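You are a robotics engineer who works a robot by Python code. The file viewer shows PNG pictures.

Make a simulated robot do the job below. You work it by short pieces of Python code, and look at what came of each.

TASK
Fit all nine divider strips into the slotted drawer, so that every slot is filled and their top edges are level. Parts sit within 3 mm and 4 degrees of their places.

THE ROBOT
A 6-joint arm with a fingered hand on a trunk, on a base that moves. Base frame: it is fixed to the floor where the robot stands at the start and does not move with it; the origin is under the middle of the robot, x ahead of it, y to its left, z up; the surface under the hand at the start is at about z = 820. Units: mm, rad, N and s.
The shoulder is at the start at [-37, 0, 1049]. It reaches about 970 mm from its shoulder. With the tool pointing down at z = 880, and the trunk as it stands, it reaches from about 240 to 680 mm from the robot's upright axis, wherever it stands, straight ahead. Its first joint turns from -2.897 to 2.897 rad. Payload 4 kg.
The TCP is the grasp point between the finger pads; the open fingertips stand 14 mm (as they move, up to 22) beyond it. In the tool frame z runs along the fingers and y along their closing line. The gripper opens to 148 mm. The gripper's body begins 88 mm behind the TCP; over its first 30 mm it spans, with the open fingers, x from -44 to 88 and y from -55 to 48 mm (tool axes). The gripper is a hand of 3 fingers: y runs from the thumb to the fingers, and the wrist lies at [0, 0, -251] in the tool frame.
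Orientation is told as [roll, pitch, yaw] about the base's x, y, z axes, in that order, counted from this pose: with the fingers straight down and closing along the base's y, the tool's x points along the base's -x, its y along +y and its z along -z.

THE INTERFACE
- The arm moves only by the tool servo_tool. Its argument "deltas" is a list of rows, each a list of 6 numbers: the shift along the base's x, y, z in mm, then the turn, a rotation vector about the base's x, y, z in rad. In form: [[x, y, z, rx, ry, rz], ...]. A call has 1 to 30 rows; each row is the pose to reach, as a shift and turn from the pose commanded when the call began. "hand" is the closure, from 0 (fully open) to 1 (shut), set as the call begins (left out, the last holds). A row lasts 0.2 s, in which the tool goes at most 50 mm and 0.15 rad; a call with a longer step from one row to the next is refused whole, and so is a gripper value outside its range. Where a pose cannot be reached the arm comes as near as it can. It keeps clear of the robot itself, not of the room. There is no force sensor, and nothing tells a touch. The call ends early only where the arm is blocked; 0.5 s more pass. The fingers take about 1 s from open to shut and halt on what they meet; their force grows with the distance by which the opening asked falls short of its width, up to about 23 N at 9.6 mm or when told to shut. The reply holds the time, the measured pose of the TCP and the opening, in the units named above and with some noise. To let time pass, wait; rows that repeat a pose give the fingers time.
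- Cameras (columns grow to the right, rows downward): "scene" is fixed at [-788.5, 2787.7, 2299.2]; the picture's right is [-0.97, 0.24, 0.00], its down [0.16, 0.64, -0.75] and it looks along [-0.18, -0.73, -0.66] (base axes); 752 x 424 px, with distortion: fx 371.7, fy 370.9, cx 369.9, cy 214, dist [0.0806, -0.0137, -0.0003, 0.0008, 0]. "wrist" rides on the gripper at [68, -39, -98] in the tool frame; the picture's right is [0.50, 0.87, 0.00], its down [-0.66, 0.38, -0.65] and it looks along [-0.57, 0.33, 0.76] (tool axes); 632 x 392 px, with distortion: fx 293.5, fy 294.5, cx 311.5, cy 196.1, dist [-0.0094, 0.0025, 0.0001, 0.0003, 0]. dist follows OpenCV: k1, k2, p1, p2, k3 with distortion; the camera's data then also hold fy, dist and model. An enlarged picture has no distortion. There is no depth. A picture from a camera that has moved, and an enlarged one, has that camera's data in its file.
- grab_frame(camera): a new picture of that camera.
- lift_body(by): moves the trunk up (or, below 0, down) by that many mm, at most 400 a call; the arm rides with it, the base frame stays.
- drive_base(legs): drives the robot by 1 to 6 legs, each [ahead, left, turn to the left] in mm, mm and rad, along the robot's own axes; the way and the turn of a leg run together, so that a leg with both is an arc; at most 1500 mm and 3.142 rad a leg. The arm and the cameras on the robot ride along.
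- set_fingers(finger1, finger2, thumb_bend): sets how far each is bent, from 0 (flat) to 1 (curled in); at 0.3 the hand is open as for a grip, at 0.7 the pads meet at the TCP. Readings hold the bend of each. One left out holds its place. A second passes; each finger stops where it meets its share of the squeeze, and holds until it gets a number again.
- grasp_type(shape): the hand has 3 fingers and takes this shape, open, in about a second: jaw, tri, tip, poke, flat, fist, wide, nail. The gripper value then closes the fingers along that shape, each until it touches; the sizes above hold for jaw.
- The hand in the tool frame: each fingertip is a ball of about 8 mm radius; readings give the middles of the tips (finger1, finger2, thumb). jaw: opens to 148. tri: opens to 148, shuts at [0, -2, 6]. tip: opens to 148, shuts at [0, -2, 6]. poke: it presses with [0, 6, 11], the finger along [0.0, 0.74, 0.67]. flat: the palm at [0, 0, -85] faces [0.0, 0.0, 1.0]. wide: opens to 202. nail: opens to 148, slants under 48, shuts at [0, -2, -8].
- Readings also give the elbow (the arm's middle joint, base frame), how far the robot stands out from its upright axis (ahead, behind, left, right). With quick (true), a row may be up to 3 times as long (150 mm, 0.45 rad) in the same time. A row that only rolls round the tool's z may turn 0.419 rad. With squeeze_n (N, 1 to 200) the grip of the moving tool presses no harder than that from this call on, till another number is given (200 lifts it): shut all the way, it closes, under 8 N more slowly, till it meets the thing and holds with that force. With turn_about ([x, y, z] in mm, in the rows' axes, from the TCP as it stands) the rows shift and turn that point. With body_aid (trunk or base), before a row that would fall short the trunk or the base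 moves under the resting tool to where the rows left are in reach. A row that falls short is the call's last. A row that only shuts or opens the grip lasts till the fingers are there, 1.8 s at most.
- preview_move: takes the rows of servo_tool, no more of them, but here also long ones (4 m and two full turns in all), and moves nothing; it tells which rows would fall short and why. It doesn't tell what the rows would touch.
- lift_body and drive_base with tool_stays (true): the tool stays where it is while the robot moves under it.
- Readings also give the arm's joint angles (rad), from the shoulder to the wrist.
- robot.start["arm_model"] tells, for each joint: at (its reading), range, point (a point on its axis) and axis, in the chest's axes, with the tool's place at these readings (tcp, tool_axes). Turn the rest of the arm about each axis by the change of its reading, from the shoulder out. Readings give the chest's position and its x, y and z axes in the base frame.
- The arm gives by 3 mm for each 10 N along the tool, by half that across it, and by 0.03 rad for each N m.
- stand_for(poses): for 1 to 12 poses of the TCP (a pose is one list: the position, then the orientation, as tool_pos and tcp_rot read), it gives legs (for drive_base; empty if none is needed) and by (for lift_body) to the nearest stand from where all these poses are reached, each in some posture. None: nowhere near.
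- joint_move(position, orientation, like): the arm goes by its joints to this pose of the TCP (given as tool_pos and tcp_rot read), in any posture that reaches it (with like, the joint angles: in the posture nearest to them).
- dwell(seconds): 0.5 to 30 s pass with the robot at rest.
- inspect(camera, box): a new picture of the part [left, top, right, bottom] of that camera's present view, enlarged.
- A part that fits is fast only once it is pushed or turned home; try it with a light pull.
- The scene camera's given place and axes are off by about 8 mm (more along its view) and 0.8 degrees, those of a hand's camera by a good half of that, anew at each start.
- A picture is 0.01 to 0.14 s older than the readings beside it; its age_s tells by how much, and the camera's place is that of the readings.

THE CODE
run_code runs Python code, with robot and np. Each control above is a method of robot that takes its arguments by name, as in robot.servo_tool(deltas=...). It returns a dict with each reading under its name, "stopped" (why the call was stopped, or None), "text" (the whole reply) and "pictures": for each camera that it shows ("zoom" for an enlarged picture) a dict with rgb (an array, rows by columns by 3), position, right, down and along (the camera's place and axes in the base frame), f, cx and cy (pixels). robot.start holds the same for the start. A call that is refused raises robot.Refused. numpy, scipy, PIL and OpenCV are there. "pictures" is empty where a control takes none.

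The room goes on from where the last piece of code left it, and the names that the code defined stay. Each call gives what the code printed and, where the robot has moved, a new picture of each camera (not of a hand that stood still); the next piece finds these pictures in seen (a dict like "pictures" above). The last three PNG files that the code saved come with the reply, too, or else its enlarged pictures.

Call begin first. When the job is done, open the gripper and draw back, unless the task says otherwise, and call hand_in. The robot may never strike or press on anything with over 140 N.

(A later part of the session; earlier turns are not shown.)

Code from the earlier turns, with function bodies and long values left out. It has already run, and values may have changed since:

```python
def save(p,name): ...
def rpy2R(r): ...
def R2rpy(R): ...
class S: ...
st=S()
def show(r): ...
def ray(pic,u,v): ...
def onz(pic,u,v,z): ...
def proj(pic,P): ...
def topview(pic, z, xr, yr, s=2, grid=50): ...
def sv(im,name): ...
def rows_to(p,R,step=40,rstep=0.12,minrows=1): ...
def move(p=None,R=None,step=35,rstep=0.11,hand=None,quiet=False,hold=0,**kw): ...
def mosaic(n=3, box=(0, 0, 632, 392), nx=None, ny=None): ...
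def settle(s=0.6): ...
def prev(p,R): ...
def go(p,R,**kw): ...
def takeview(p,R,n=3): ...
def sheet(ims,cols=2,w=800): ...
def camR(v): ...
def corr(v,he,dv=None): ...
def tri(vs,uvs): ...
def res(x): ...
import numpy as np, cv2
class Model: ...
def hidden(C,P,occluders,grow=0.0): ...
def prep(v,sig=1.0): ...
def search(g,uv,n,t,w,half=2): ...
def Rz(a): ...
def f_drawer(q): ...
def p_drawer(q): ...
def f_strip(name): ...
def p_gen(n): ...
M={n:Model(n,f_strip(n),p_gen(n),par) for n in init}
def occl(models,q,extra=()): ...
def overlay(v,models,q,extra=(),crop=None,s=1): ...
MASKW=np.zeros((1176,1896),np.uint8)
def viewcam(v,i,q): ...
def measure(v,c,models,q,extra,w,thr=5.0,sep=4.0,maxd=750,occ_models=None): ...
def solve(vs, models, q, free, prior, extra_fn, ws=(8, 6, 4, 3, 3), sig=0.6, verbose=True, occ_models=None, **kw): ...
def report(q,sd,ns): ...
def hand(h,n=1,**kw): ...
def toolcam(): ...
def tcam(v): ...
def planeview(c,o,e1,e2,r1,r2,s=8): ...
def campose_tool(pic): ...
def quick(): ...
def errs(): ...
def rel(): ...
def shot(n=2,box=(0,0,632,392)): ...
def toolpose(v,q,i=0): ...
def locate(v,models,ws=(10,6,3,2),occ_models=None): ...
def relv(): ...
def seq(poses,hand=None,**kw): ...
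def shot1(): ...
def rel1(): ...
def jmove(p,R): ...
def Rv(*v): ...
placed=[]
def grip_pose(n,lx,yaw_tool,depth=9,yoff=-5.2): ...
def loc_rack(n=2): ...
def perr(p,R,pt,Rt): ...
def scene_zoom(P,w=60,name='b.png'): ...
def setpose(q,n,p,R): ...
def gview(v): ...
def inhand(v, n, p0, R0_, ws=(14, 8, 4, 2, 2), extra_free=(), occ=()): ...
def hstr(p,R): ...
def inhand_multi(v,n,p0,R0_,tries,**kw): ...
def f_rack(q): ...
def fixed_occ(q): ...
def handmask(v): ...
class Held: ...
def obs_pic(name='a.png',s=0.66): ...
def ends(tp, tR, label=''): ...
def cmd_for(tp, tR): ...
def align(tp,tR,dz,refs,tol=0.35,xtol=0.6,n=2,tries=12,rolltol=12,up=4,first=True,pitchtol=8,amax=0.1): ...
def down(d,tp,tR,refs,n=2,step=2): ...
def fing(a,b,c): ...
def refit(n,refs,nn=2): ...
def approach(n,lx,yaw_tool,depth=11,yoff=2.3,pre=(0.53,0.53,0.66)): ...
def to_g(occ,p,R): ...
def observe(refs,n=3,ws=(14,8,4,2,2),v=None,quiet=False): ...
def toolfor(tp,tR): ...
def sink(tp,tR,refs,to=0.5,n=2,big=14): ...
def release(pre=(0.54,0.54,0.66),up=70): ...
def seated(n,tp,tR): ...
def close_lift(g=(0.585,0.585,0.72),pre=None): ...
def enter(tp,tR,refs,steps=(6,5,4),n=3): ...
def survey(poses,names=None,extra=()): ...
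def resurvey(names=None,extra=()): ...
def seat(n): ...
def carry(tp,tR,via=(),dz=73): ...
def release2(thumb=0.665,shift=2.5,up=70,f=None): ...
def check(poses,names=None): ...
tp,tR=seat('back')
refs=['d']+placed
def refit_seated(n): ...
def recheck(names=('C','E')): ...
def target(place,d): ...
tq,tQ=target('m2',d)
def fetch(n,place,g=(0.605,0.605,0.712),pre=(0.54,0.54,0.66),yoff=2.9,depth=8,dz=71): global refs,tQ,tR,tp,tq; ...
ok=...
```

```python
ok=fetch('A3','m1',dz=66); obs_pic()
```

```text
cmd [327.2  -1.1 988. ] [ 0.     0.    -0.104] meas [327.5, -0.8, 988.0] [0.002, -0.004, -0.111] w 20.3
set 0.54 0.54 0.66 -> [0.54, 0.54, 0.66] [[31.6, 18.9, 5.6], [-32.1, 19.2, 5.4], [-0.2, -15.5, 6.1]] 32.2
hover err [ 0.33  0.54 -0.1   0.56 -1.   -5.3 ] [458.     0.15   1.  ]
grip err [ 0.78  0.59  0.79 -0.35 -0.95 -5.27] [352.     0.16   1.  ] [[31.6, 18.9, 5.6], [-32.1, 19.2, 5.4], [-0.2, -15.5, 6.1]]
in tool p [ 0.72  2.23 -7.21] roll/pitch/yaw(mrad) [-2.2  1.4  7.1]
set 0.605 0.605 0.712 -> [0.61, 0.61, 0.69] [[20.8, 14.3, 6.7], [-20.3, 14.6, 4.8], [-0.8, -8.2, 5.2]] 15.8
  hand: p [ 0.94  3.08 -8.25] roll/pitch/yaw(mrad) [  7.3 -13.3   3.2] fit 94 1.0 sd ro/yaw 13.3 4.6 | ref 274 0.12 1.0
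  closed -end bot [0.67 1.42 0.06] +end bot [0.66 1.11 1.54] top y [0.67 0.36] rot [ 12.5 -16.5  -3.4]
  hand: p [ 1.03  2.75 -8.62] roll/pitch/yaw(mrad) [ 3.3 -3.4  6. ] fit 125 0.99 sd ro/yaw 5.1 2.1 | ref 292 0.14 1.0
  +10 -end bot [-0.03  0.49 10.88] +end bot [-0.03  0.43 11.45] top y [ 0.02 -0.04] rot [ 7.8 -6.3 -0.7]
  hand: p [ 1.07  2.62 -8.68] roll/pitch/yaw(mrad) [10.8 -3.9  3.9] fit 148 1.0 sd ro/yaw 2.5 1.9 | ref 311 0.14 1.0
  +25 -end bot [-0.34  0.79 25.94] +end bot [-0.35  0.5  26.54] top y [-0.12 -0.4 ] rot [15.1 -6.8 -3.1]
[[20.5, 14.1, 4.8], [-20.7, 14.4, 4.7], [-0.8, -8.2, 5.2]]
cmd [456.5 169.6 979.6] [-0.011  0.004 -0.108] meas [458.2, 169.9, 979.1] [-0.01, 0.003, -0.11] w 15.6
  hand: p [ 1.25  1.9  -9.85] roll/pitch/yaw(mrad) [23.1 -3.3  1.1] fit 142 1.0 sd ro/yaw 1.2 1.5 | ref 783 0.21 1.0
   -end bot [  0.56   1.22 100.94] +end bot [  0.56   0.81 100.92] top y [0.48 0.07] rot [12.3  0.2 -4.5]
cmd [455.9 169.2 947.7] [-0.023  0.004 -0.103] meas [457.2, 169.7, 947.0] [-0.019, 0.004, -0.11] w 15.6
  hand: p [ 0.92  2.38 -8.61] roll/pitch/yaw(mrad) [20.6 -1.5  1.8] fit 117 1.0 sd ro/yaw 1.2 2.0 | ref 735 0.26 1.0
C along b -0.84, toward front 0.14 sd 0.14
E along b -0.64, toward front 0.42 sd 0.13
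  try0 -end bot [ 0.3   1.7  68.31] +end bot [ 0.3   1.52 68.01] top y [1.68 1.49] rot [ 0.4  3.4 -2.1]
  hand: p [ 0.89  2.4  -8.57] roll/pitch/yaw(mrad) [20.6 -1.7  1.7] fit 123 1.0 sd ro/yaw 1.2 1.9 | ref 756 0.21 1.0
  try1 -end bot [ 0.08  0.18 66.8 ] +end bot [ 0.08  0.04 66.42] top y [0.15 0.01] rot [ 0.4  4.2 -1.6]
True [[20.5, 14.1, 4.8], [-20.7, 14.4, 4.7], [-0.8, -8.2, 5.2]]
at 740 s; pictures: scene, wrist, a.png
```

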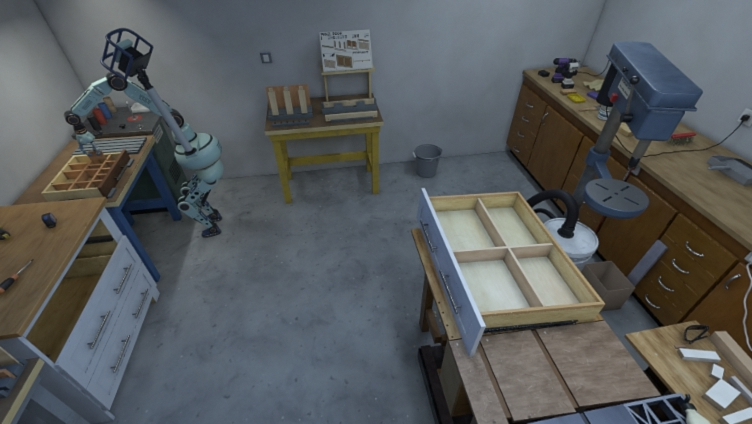

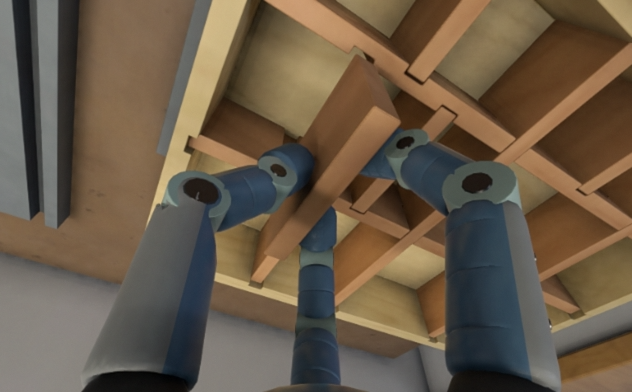

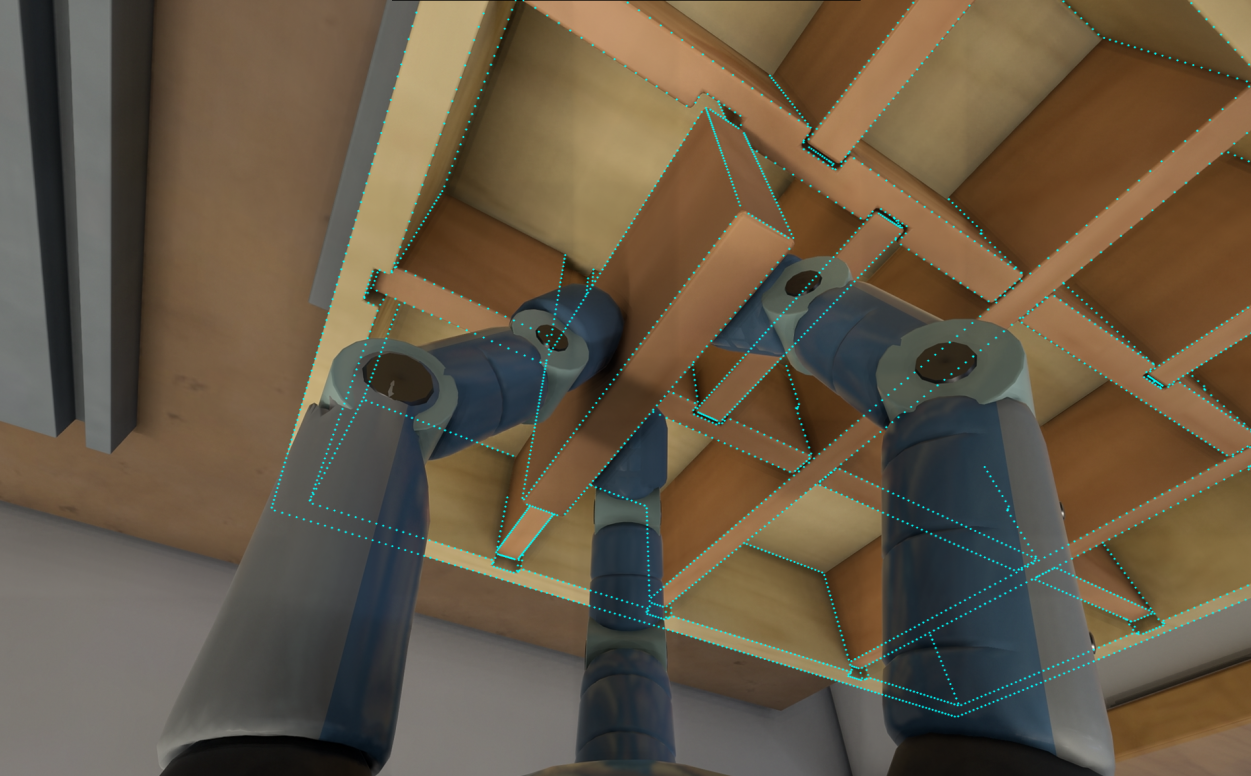

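```python
ok=enter(tq,tQ,refs,steps=(4,5,4))
if ok: ok=sink(tq,tQ,refs,to=11,n=2,big=17)
print(ok)
if ok:
    release2(up=130)
    survey([([470,170,1030],[0,0,1.2]),([420,200,1040],[0,0,-0.1]),([470,350,1030],[0,0,-1.5]),([530,250,1030],[0,0,-2.9])])
    sv(sheet([survey.vs[i]['rgb'] for i in range(4)],2,900),'a.png')
```

```text
start -end bot [ 0.08  0.18 66.8 ] +end bot [ 0.08  0.04 66.42] top y [0.15 0.01] rot [ 0.4  4.2 -1.6]
  hand: p [ 0.91  2.4  -8.59] roll/pitch/yaw(mrad) [20.6 -1.5  1.8] fit 125 0.99 sd ro/yaw 1.2 1.8 | ref 770 0.23 1.0
  down -end bot [-0.    0.21 62.92] +end bot [-0.    0.07 62.51] top y [0.2  0.06] rot [ 0.2  4.6 -1.5]
  hand: p [ 0.88  2.41 -8.54] roll/pitch/yaw(mrad) [20.6 -1.7  1.6] fit 136 0.99 sd ro/yaw 1.2 1.7 | ref 744 0.23 1.0
  down -end bot [ 0.    0.23 57.77] +end bot [ 0.    0.08 57.38] top y [0.21 0.07] rot [ 0.2  4.4 -1.6]
  hand: p [ 0.89  2.42 -8.56] roll/pitch/yaw(mrad) [20.6 -1.6  2.5] fit 130 0.99 sd ro/yaw 1.2 1.6 | ref 718 0.24 1.0
  down -end bot [ 0.13  0.31 53.94] +end bot [ 0.13  0.24 53.55] top y [0.3  0.22] rot [ 0.3  4.4 -0.9]
  hand: p [ 0.86  2.38 -8.38] roll/pitch/yaw(mrad) [21.1 -2.5  3. ] fit 133 1.0 sd ro/yaw 2.0 2.3 | ref 722 0.17 1.0
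  down -end bot [ 0.35  0.33 36.1 ] +end bot [ 0.35  0.3  35.79] top y [0.27 0.24] rot [ 1.1  3.4 -0.3]
  hand: p [ 0.77  2.3  -8.18] roll/pitch/yaw(mrad) [25.5 -2.2  0.4] fit 117 1.0 sd ro/yaw 2.2 3.2 | ref 667 0.18 1.0
  down -end bot [ 0.33  0.48 18.89] +end bot [ 0.33  0.23 18.52] top y [ 0.15 -0.1 ] rot [ 5.4  4.2 -2.8]
  hand: p [ 0.73  2.31 -8.09] roll/pitch/yaw(mrad) [24.2 -3.5  0.1] fit 111 1.0 sd ro/yaw 2.6 4.0 | ref 620 0.2 1.0
  down -end bot [ 0.72  0.52 11.19] +end bot [ 0.72  0.25 10.96] top y [ 0.27 -0.  ] rot [ 4.2  2.6 -3. ]
True
[[27.2, 13.1, 6.9], [-26.3, 13.7, 7.0], [0.0, -14.5, 4.7]]
[6894.      0.12    1.  ]
  E seated -end bot [-0.78  0.23 -0.17] +end bot [-0.78  0.33 -0.21] top y [0.37 0.46] rot [-2.3  0.1  0.2]
  C seated -end bot [-0.87 -0.44 -0.29] +end bot [-0.87 -0.12 -0.16] top y [0.08 0.4 ] rot [-8.7 -0.3  0.8]
  D1 seated -end bot [-0.29  0.36  0.01] +end bot [-0.29  0.48 -0.22] top y [-0.5  -0.38] rot [14.2  0.8  0.4]
  B1 seated -end bot [-0.17 -0.24 -0.05] +end bot [-0.17 -0.31 -0.04] top y [-0.44 -0.51] rot [ 3.3 -0.  -0.2]
  A2 seated -end bot [ 0.03 -2.61 -0.4 ] +end bot [ 0.02 -1.52 -0.24] top y [-1.44 -0.35] rot [-19.5  -1.4   9.1]
  A1 seated -end bot [-0.57 -0.92 -0.19] +end bot [-0.57 -0.91 -0.26] top y [-0.96 -0.95] rot [0.6 0.8 0.1]
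  D2 seated -end bot [-0.8   0.82 -0.02] +end bot [-0.8   0.27 -0.22] top y [-0.12 -0.67] rot [15.5  2.8 -7.9]
  B2 seated -end bot [-0.96  0.08 -0.22] +end bot [-0.96 -0.45 -0.3 ] top y [-0.09 -0.63] rot [ 2.9  1.2 -7.7]
  A3 seated -end bot [-0.24 -1.8  -0.29] +end bot [-0.24 -1.66 -0.31] top y [-1.29 -1.15] rot [-8.5  0.3  1.5]
views [[-0.0, -0.6, 0.7], [-0.5, 0.2, 0.1], [0.1, 0.7, 0.4], [-0.1, 1.0, 0.0]]
at 771 s; pictures: scene, wrist, a.png
```

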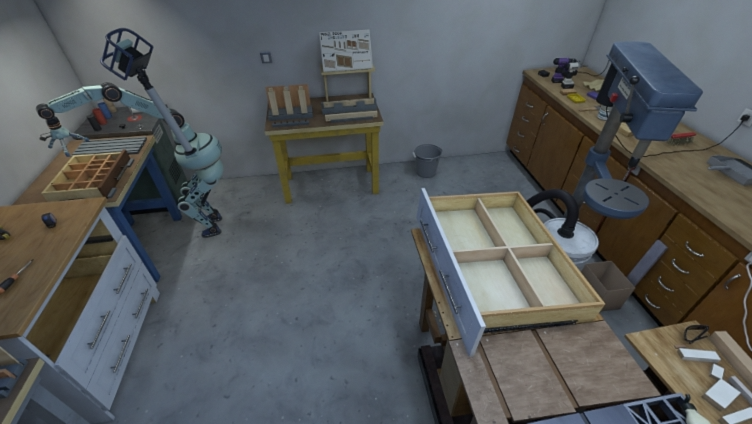

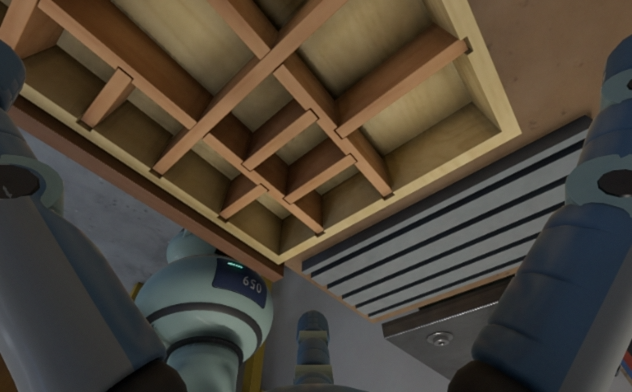

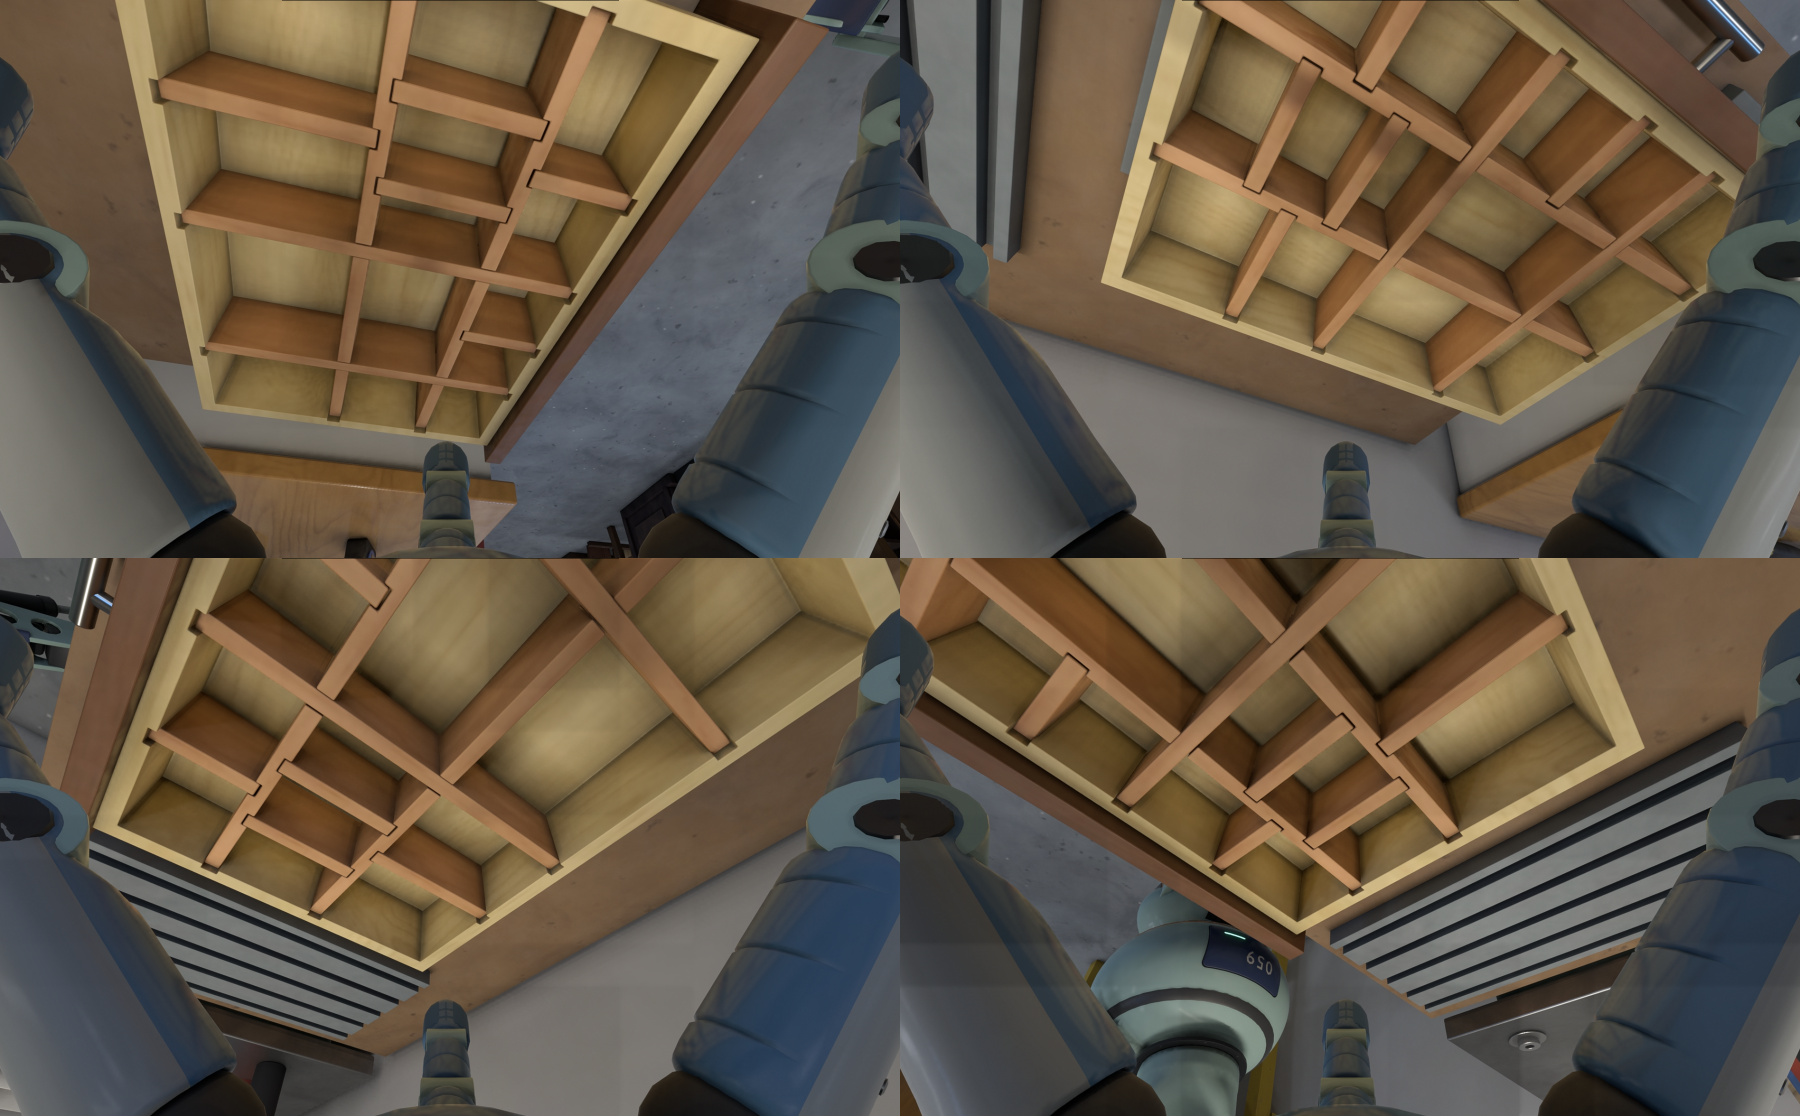

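```python
go([430,200,1100],[0,0,-1.45]); go([304,166,1148],[0,0,0]); settle(2)
v=mosaic(3); v['mask']=MASKW
(p,R),q,sd=locate(v,[M[k] for k in ['d']+placed]); print(np.round(solve.info,2),[round(q['v0_%d'%j],2) for j in range(3)])
sv(topview(viewcam(v,0,q),888.2,(300,700),(60,560),2.4),'a.png')
r=robot.grasp_type(shape='jaw'); hand(0,3); settle(1); scene_zoom([480,200,880],130);
```

```text
cmd [ 430.  200. 1100.] [ 0.    0.   -1.45] meas [430.8, 200.6, 1101.0] [0.005, 0.004, -1.452] w 201.0
cmd [ 304.  166. 1148.] [-0.  0.  0.] meas [303.2, 166.1, 1147.8] [0.0, -0.004, 0.003] w 201.0
[2065.     0.1    1. ] [np.float64(0.02), np.float64(-0.23), np.float64(-0.19)]
hand 0 w 147.9 [0.3, 0.3, 0.29] [[71.3, 41.3, 6.7], [-71.5, 41.8, 5.6], [0.0, -81.9, 5.6]] None
at 783 s; pictures: scene, wrist, a.png, b.png
```

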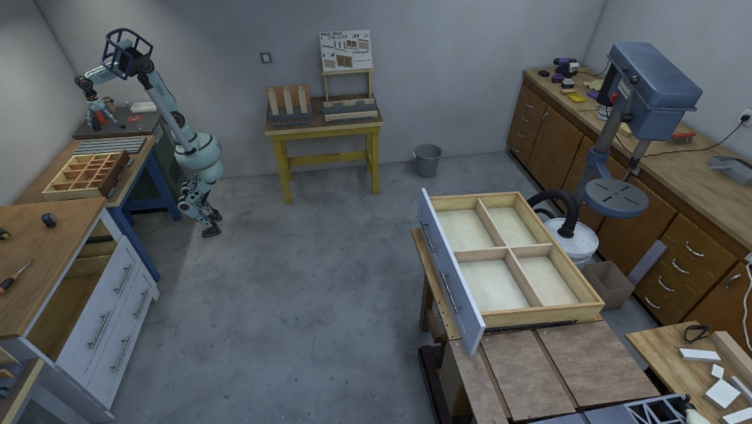

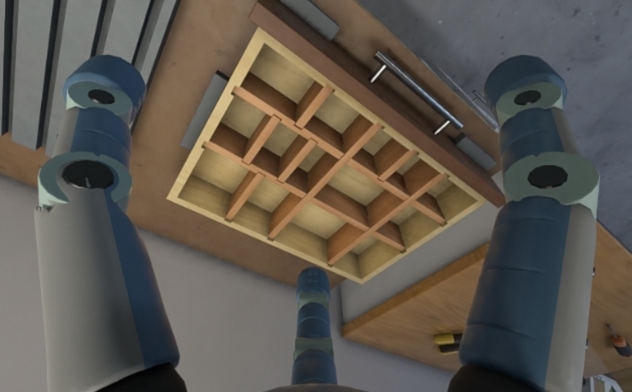

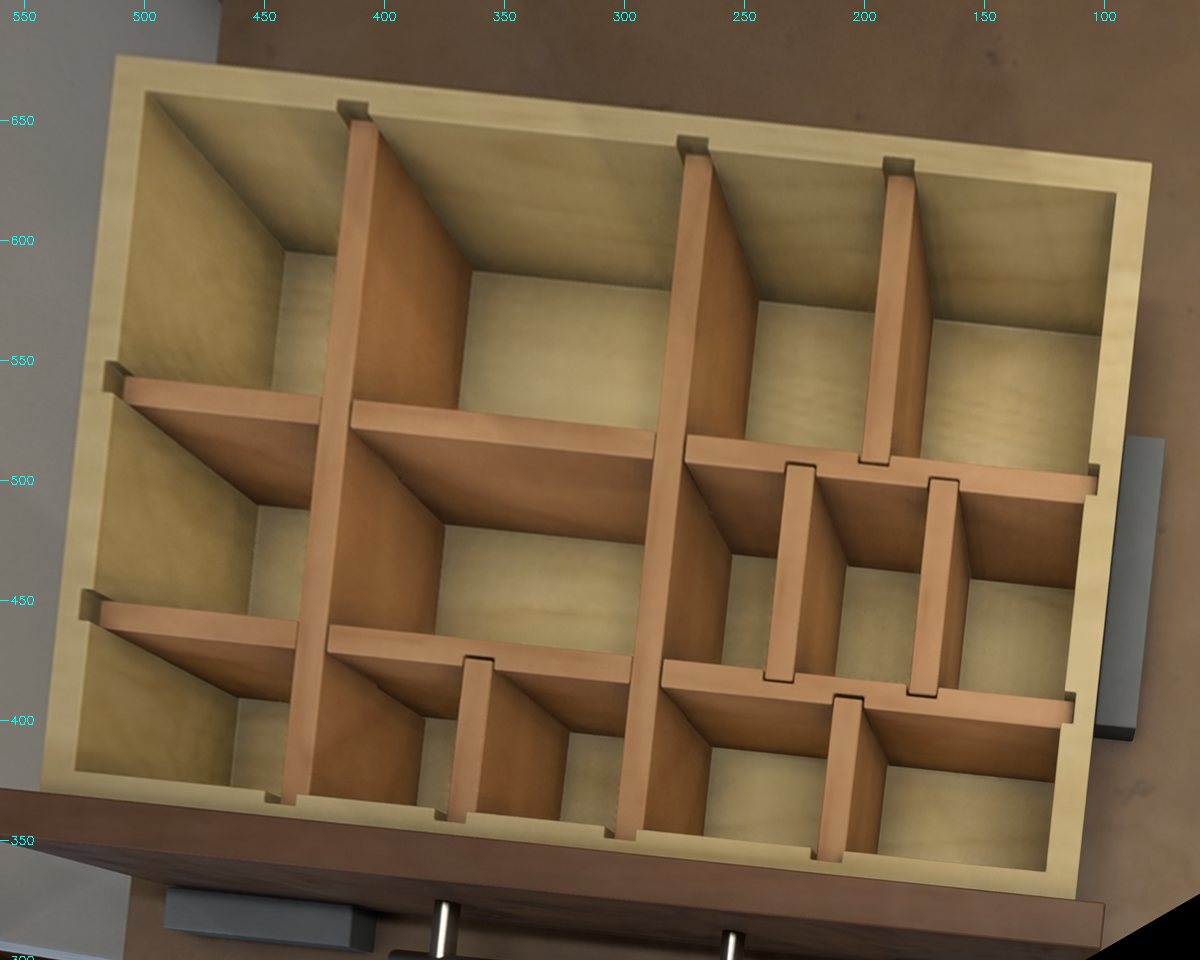

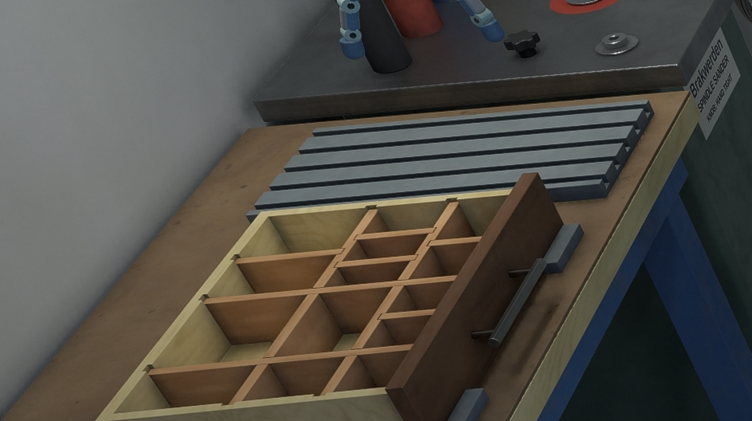

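Request:
hand_in()

```text
Handed in.
```

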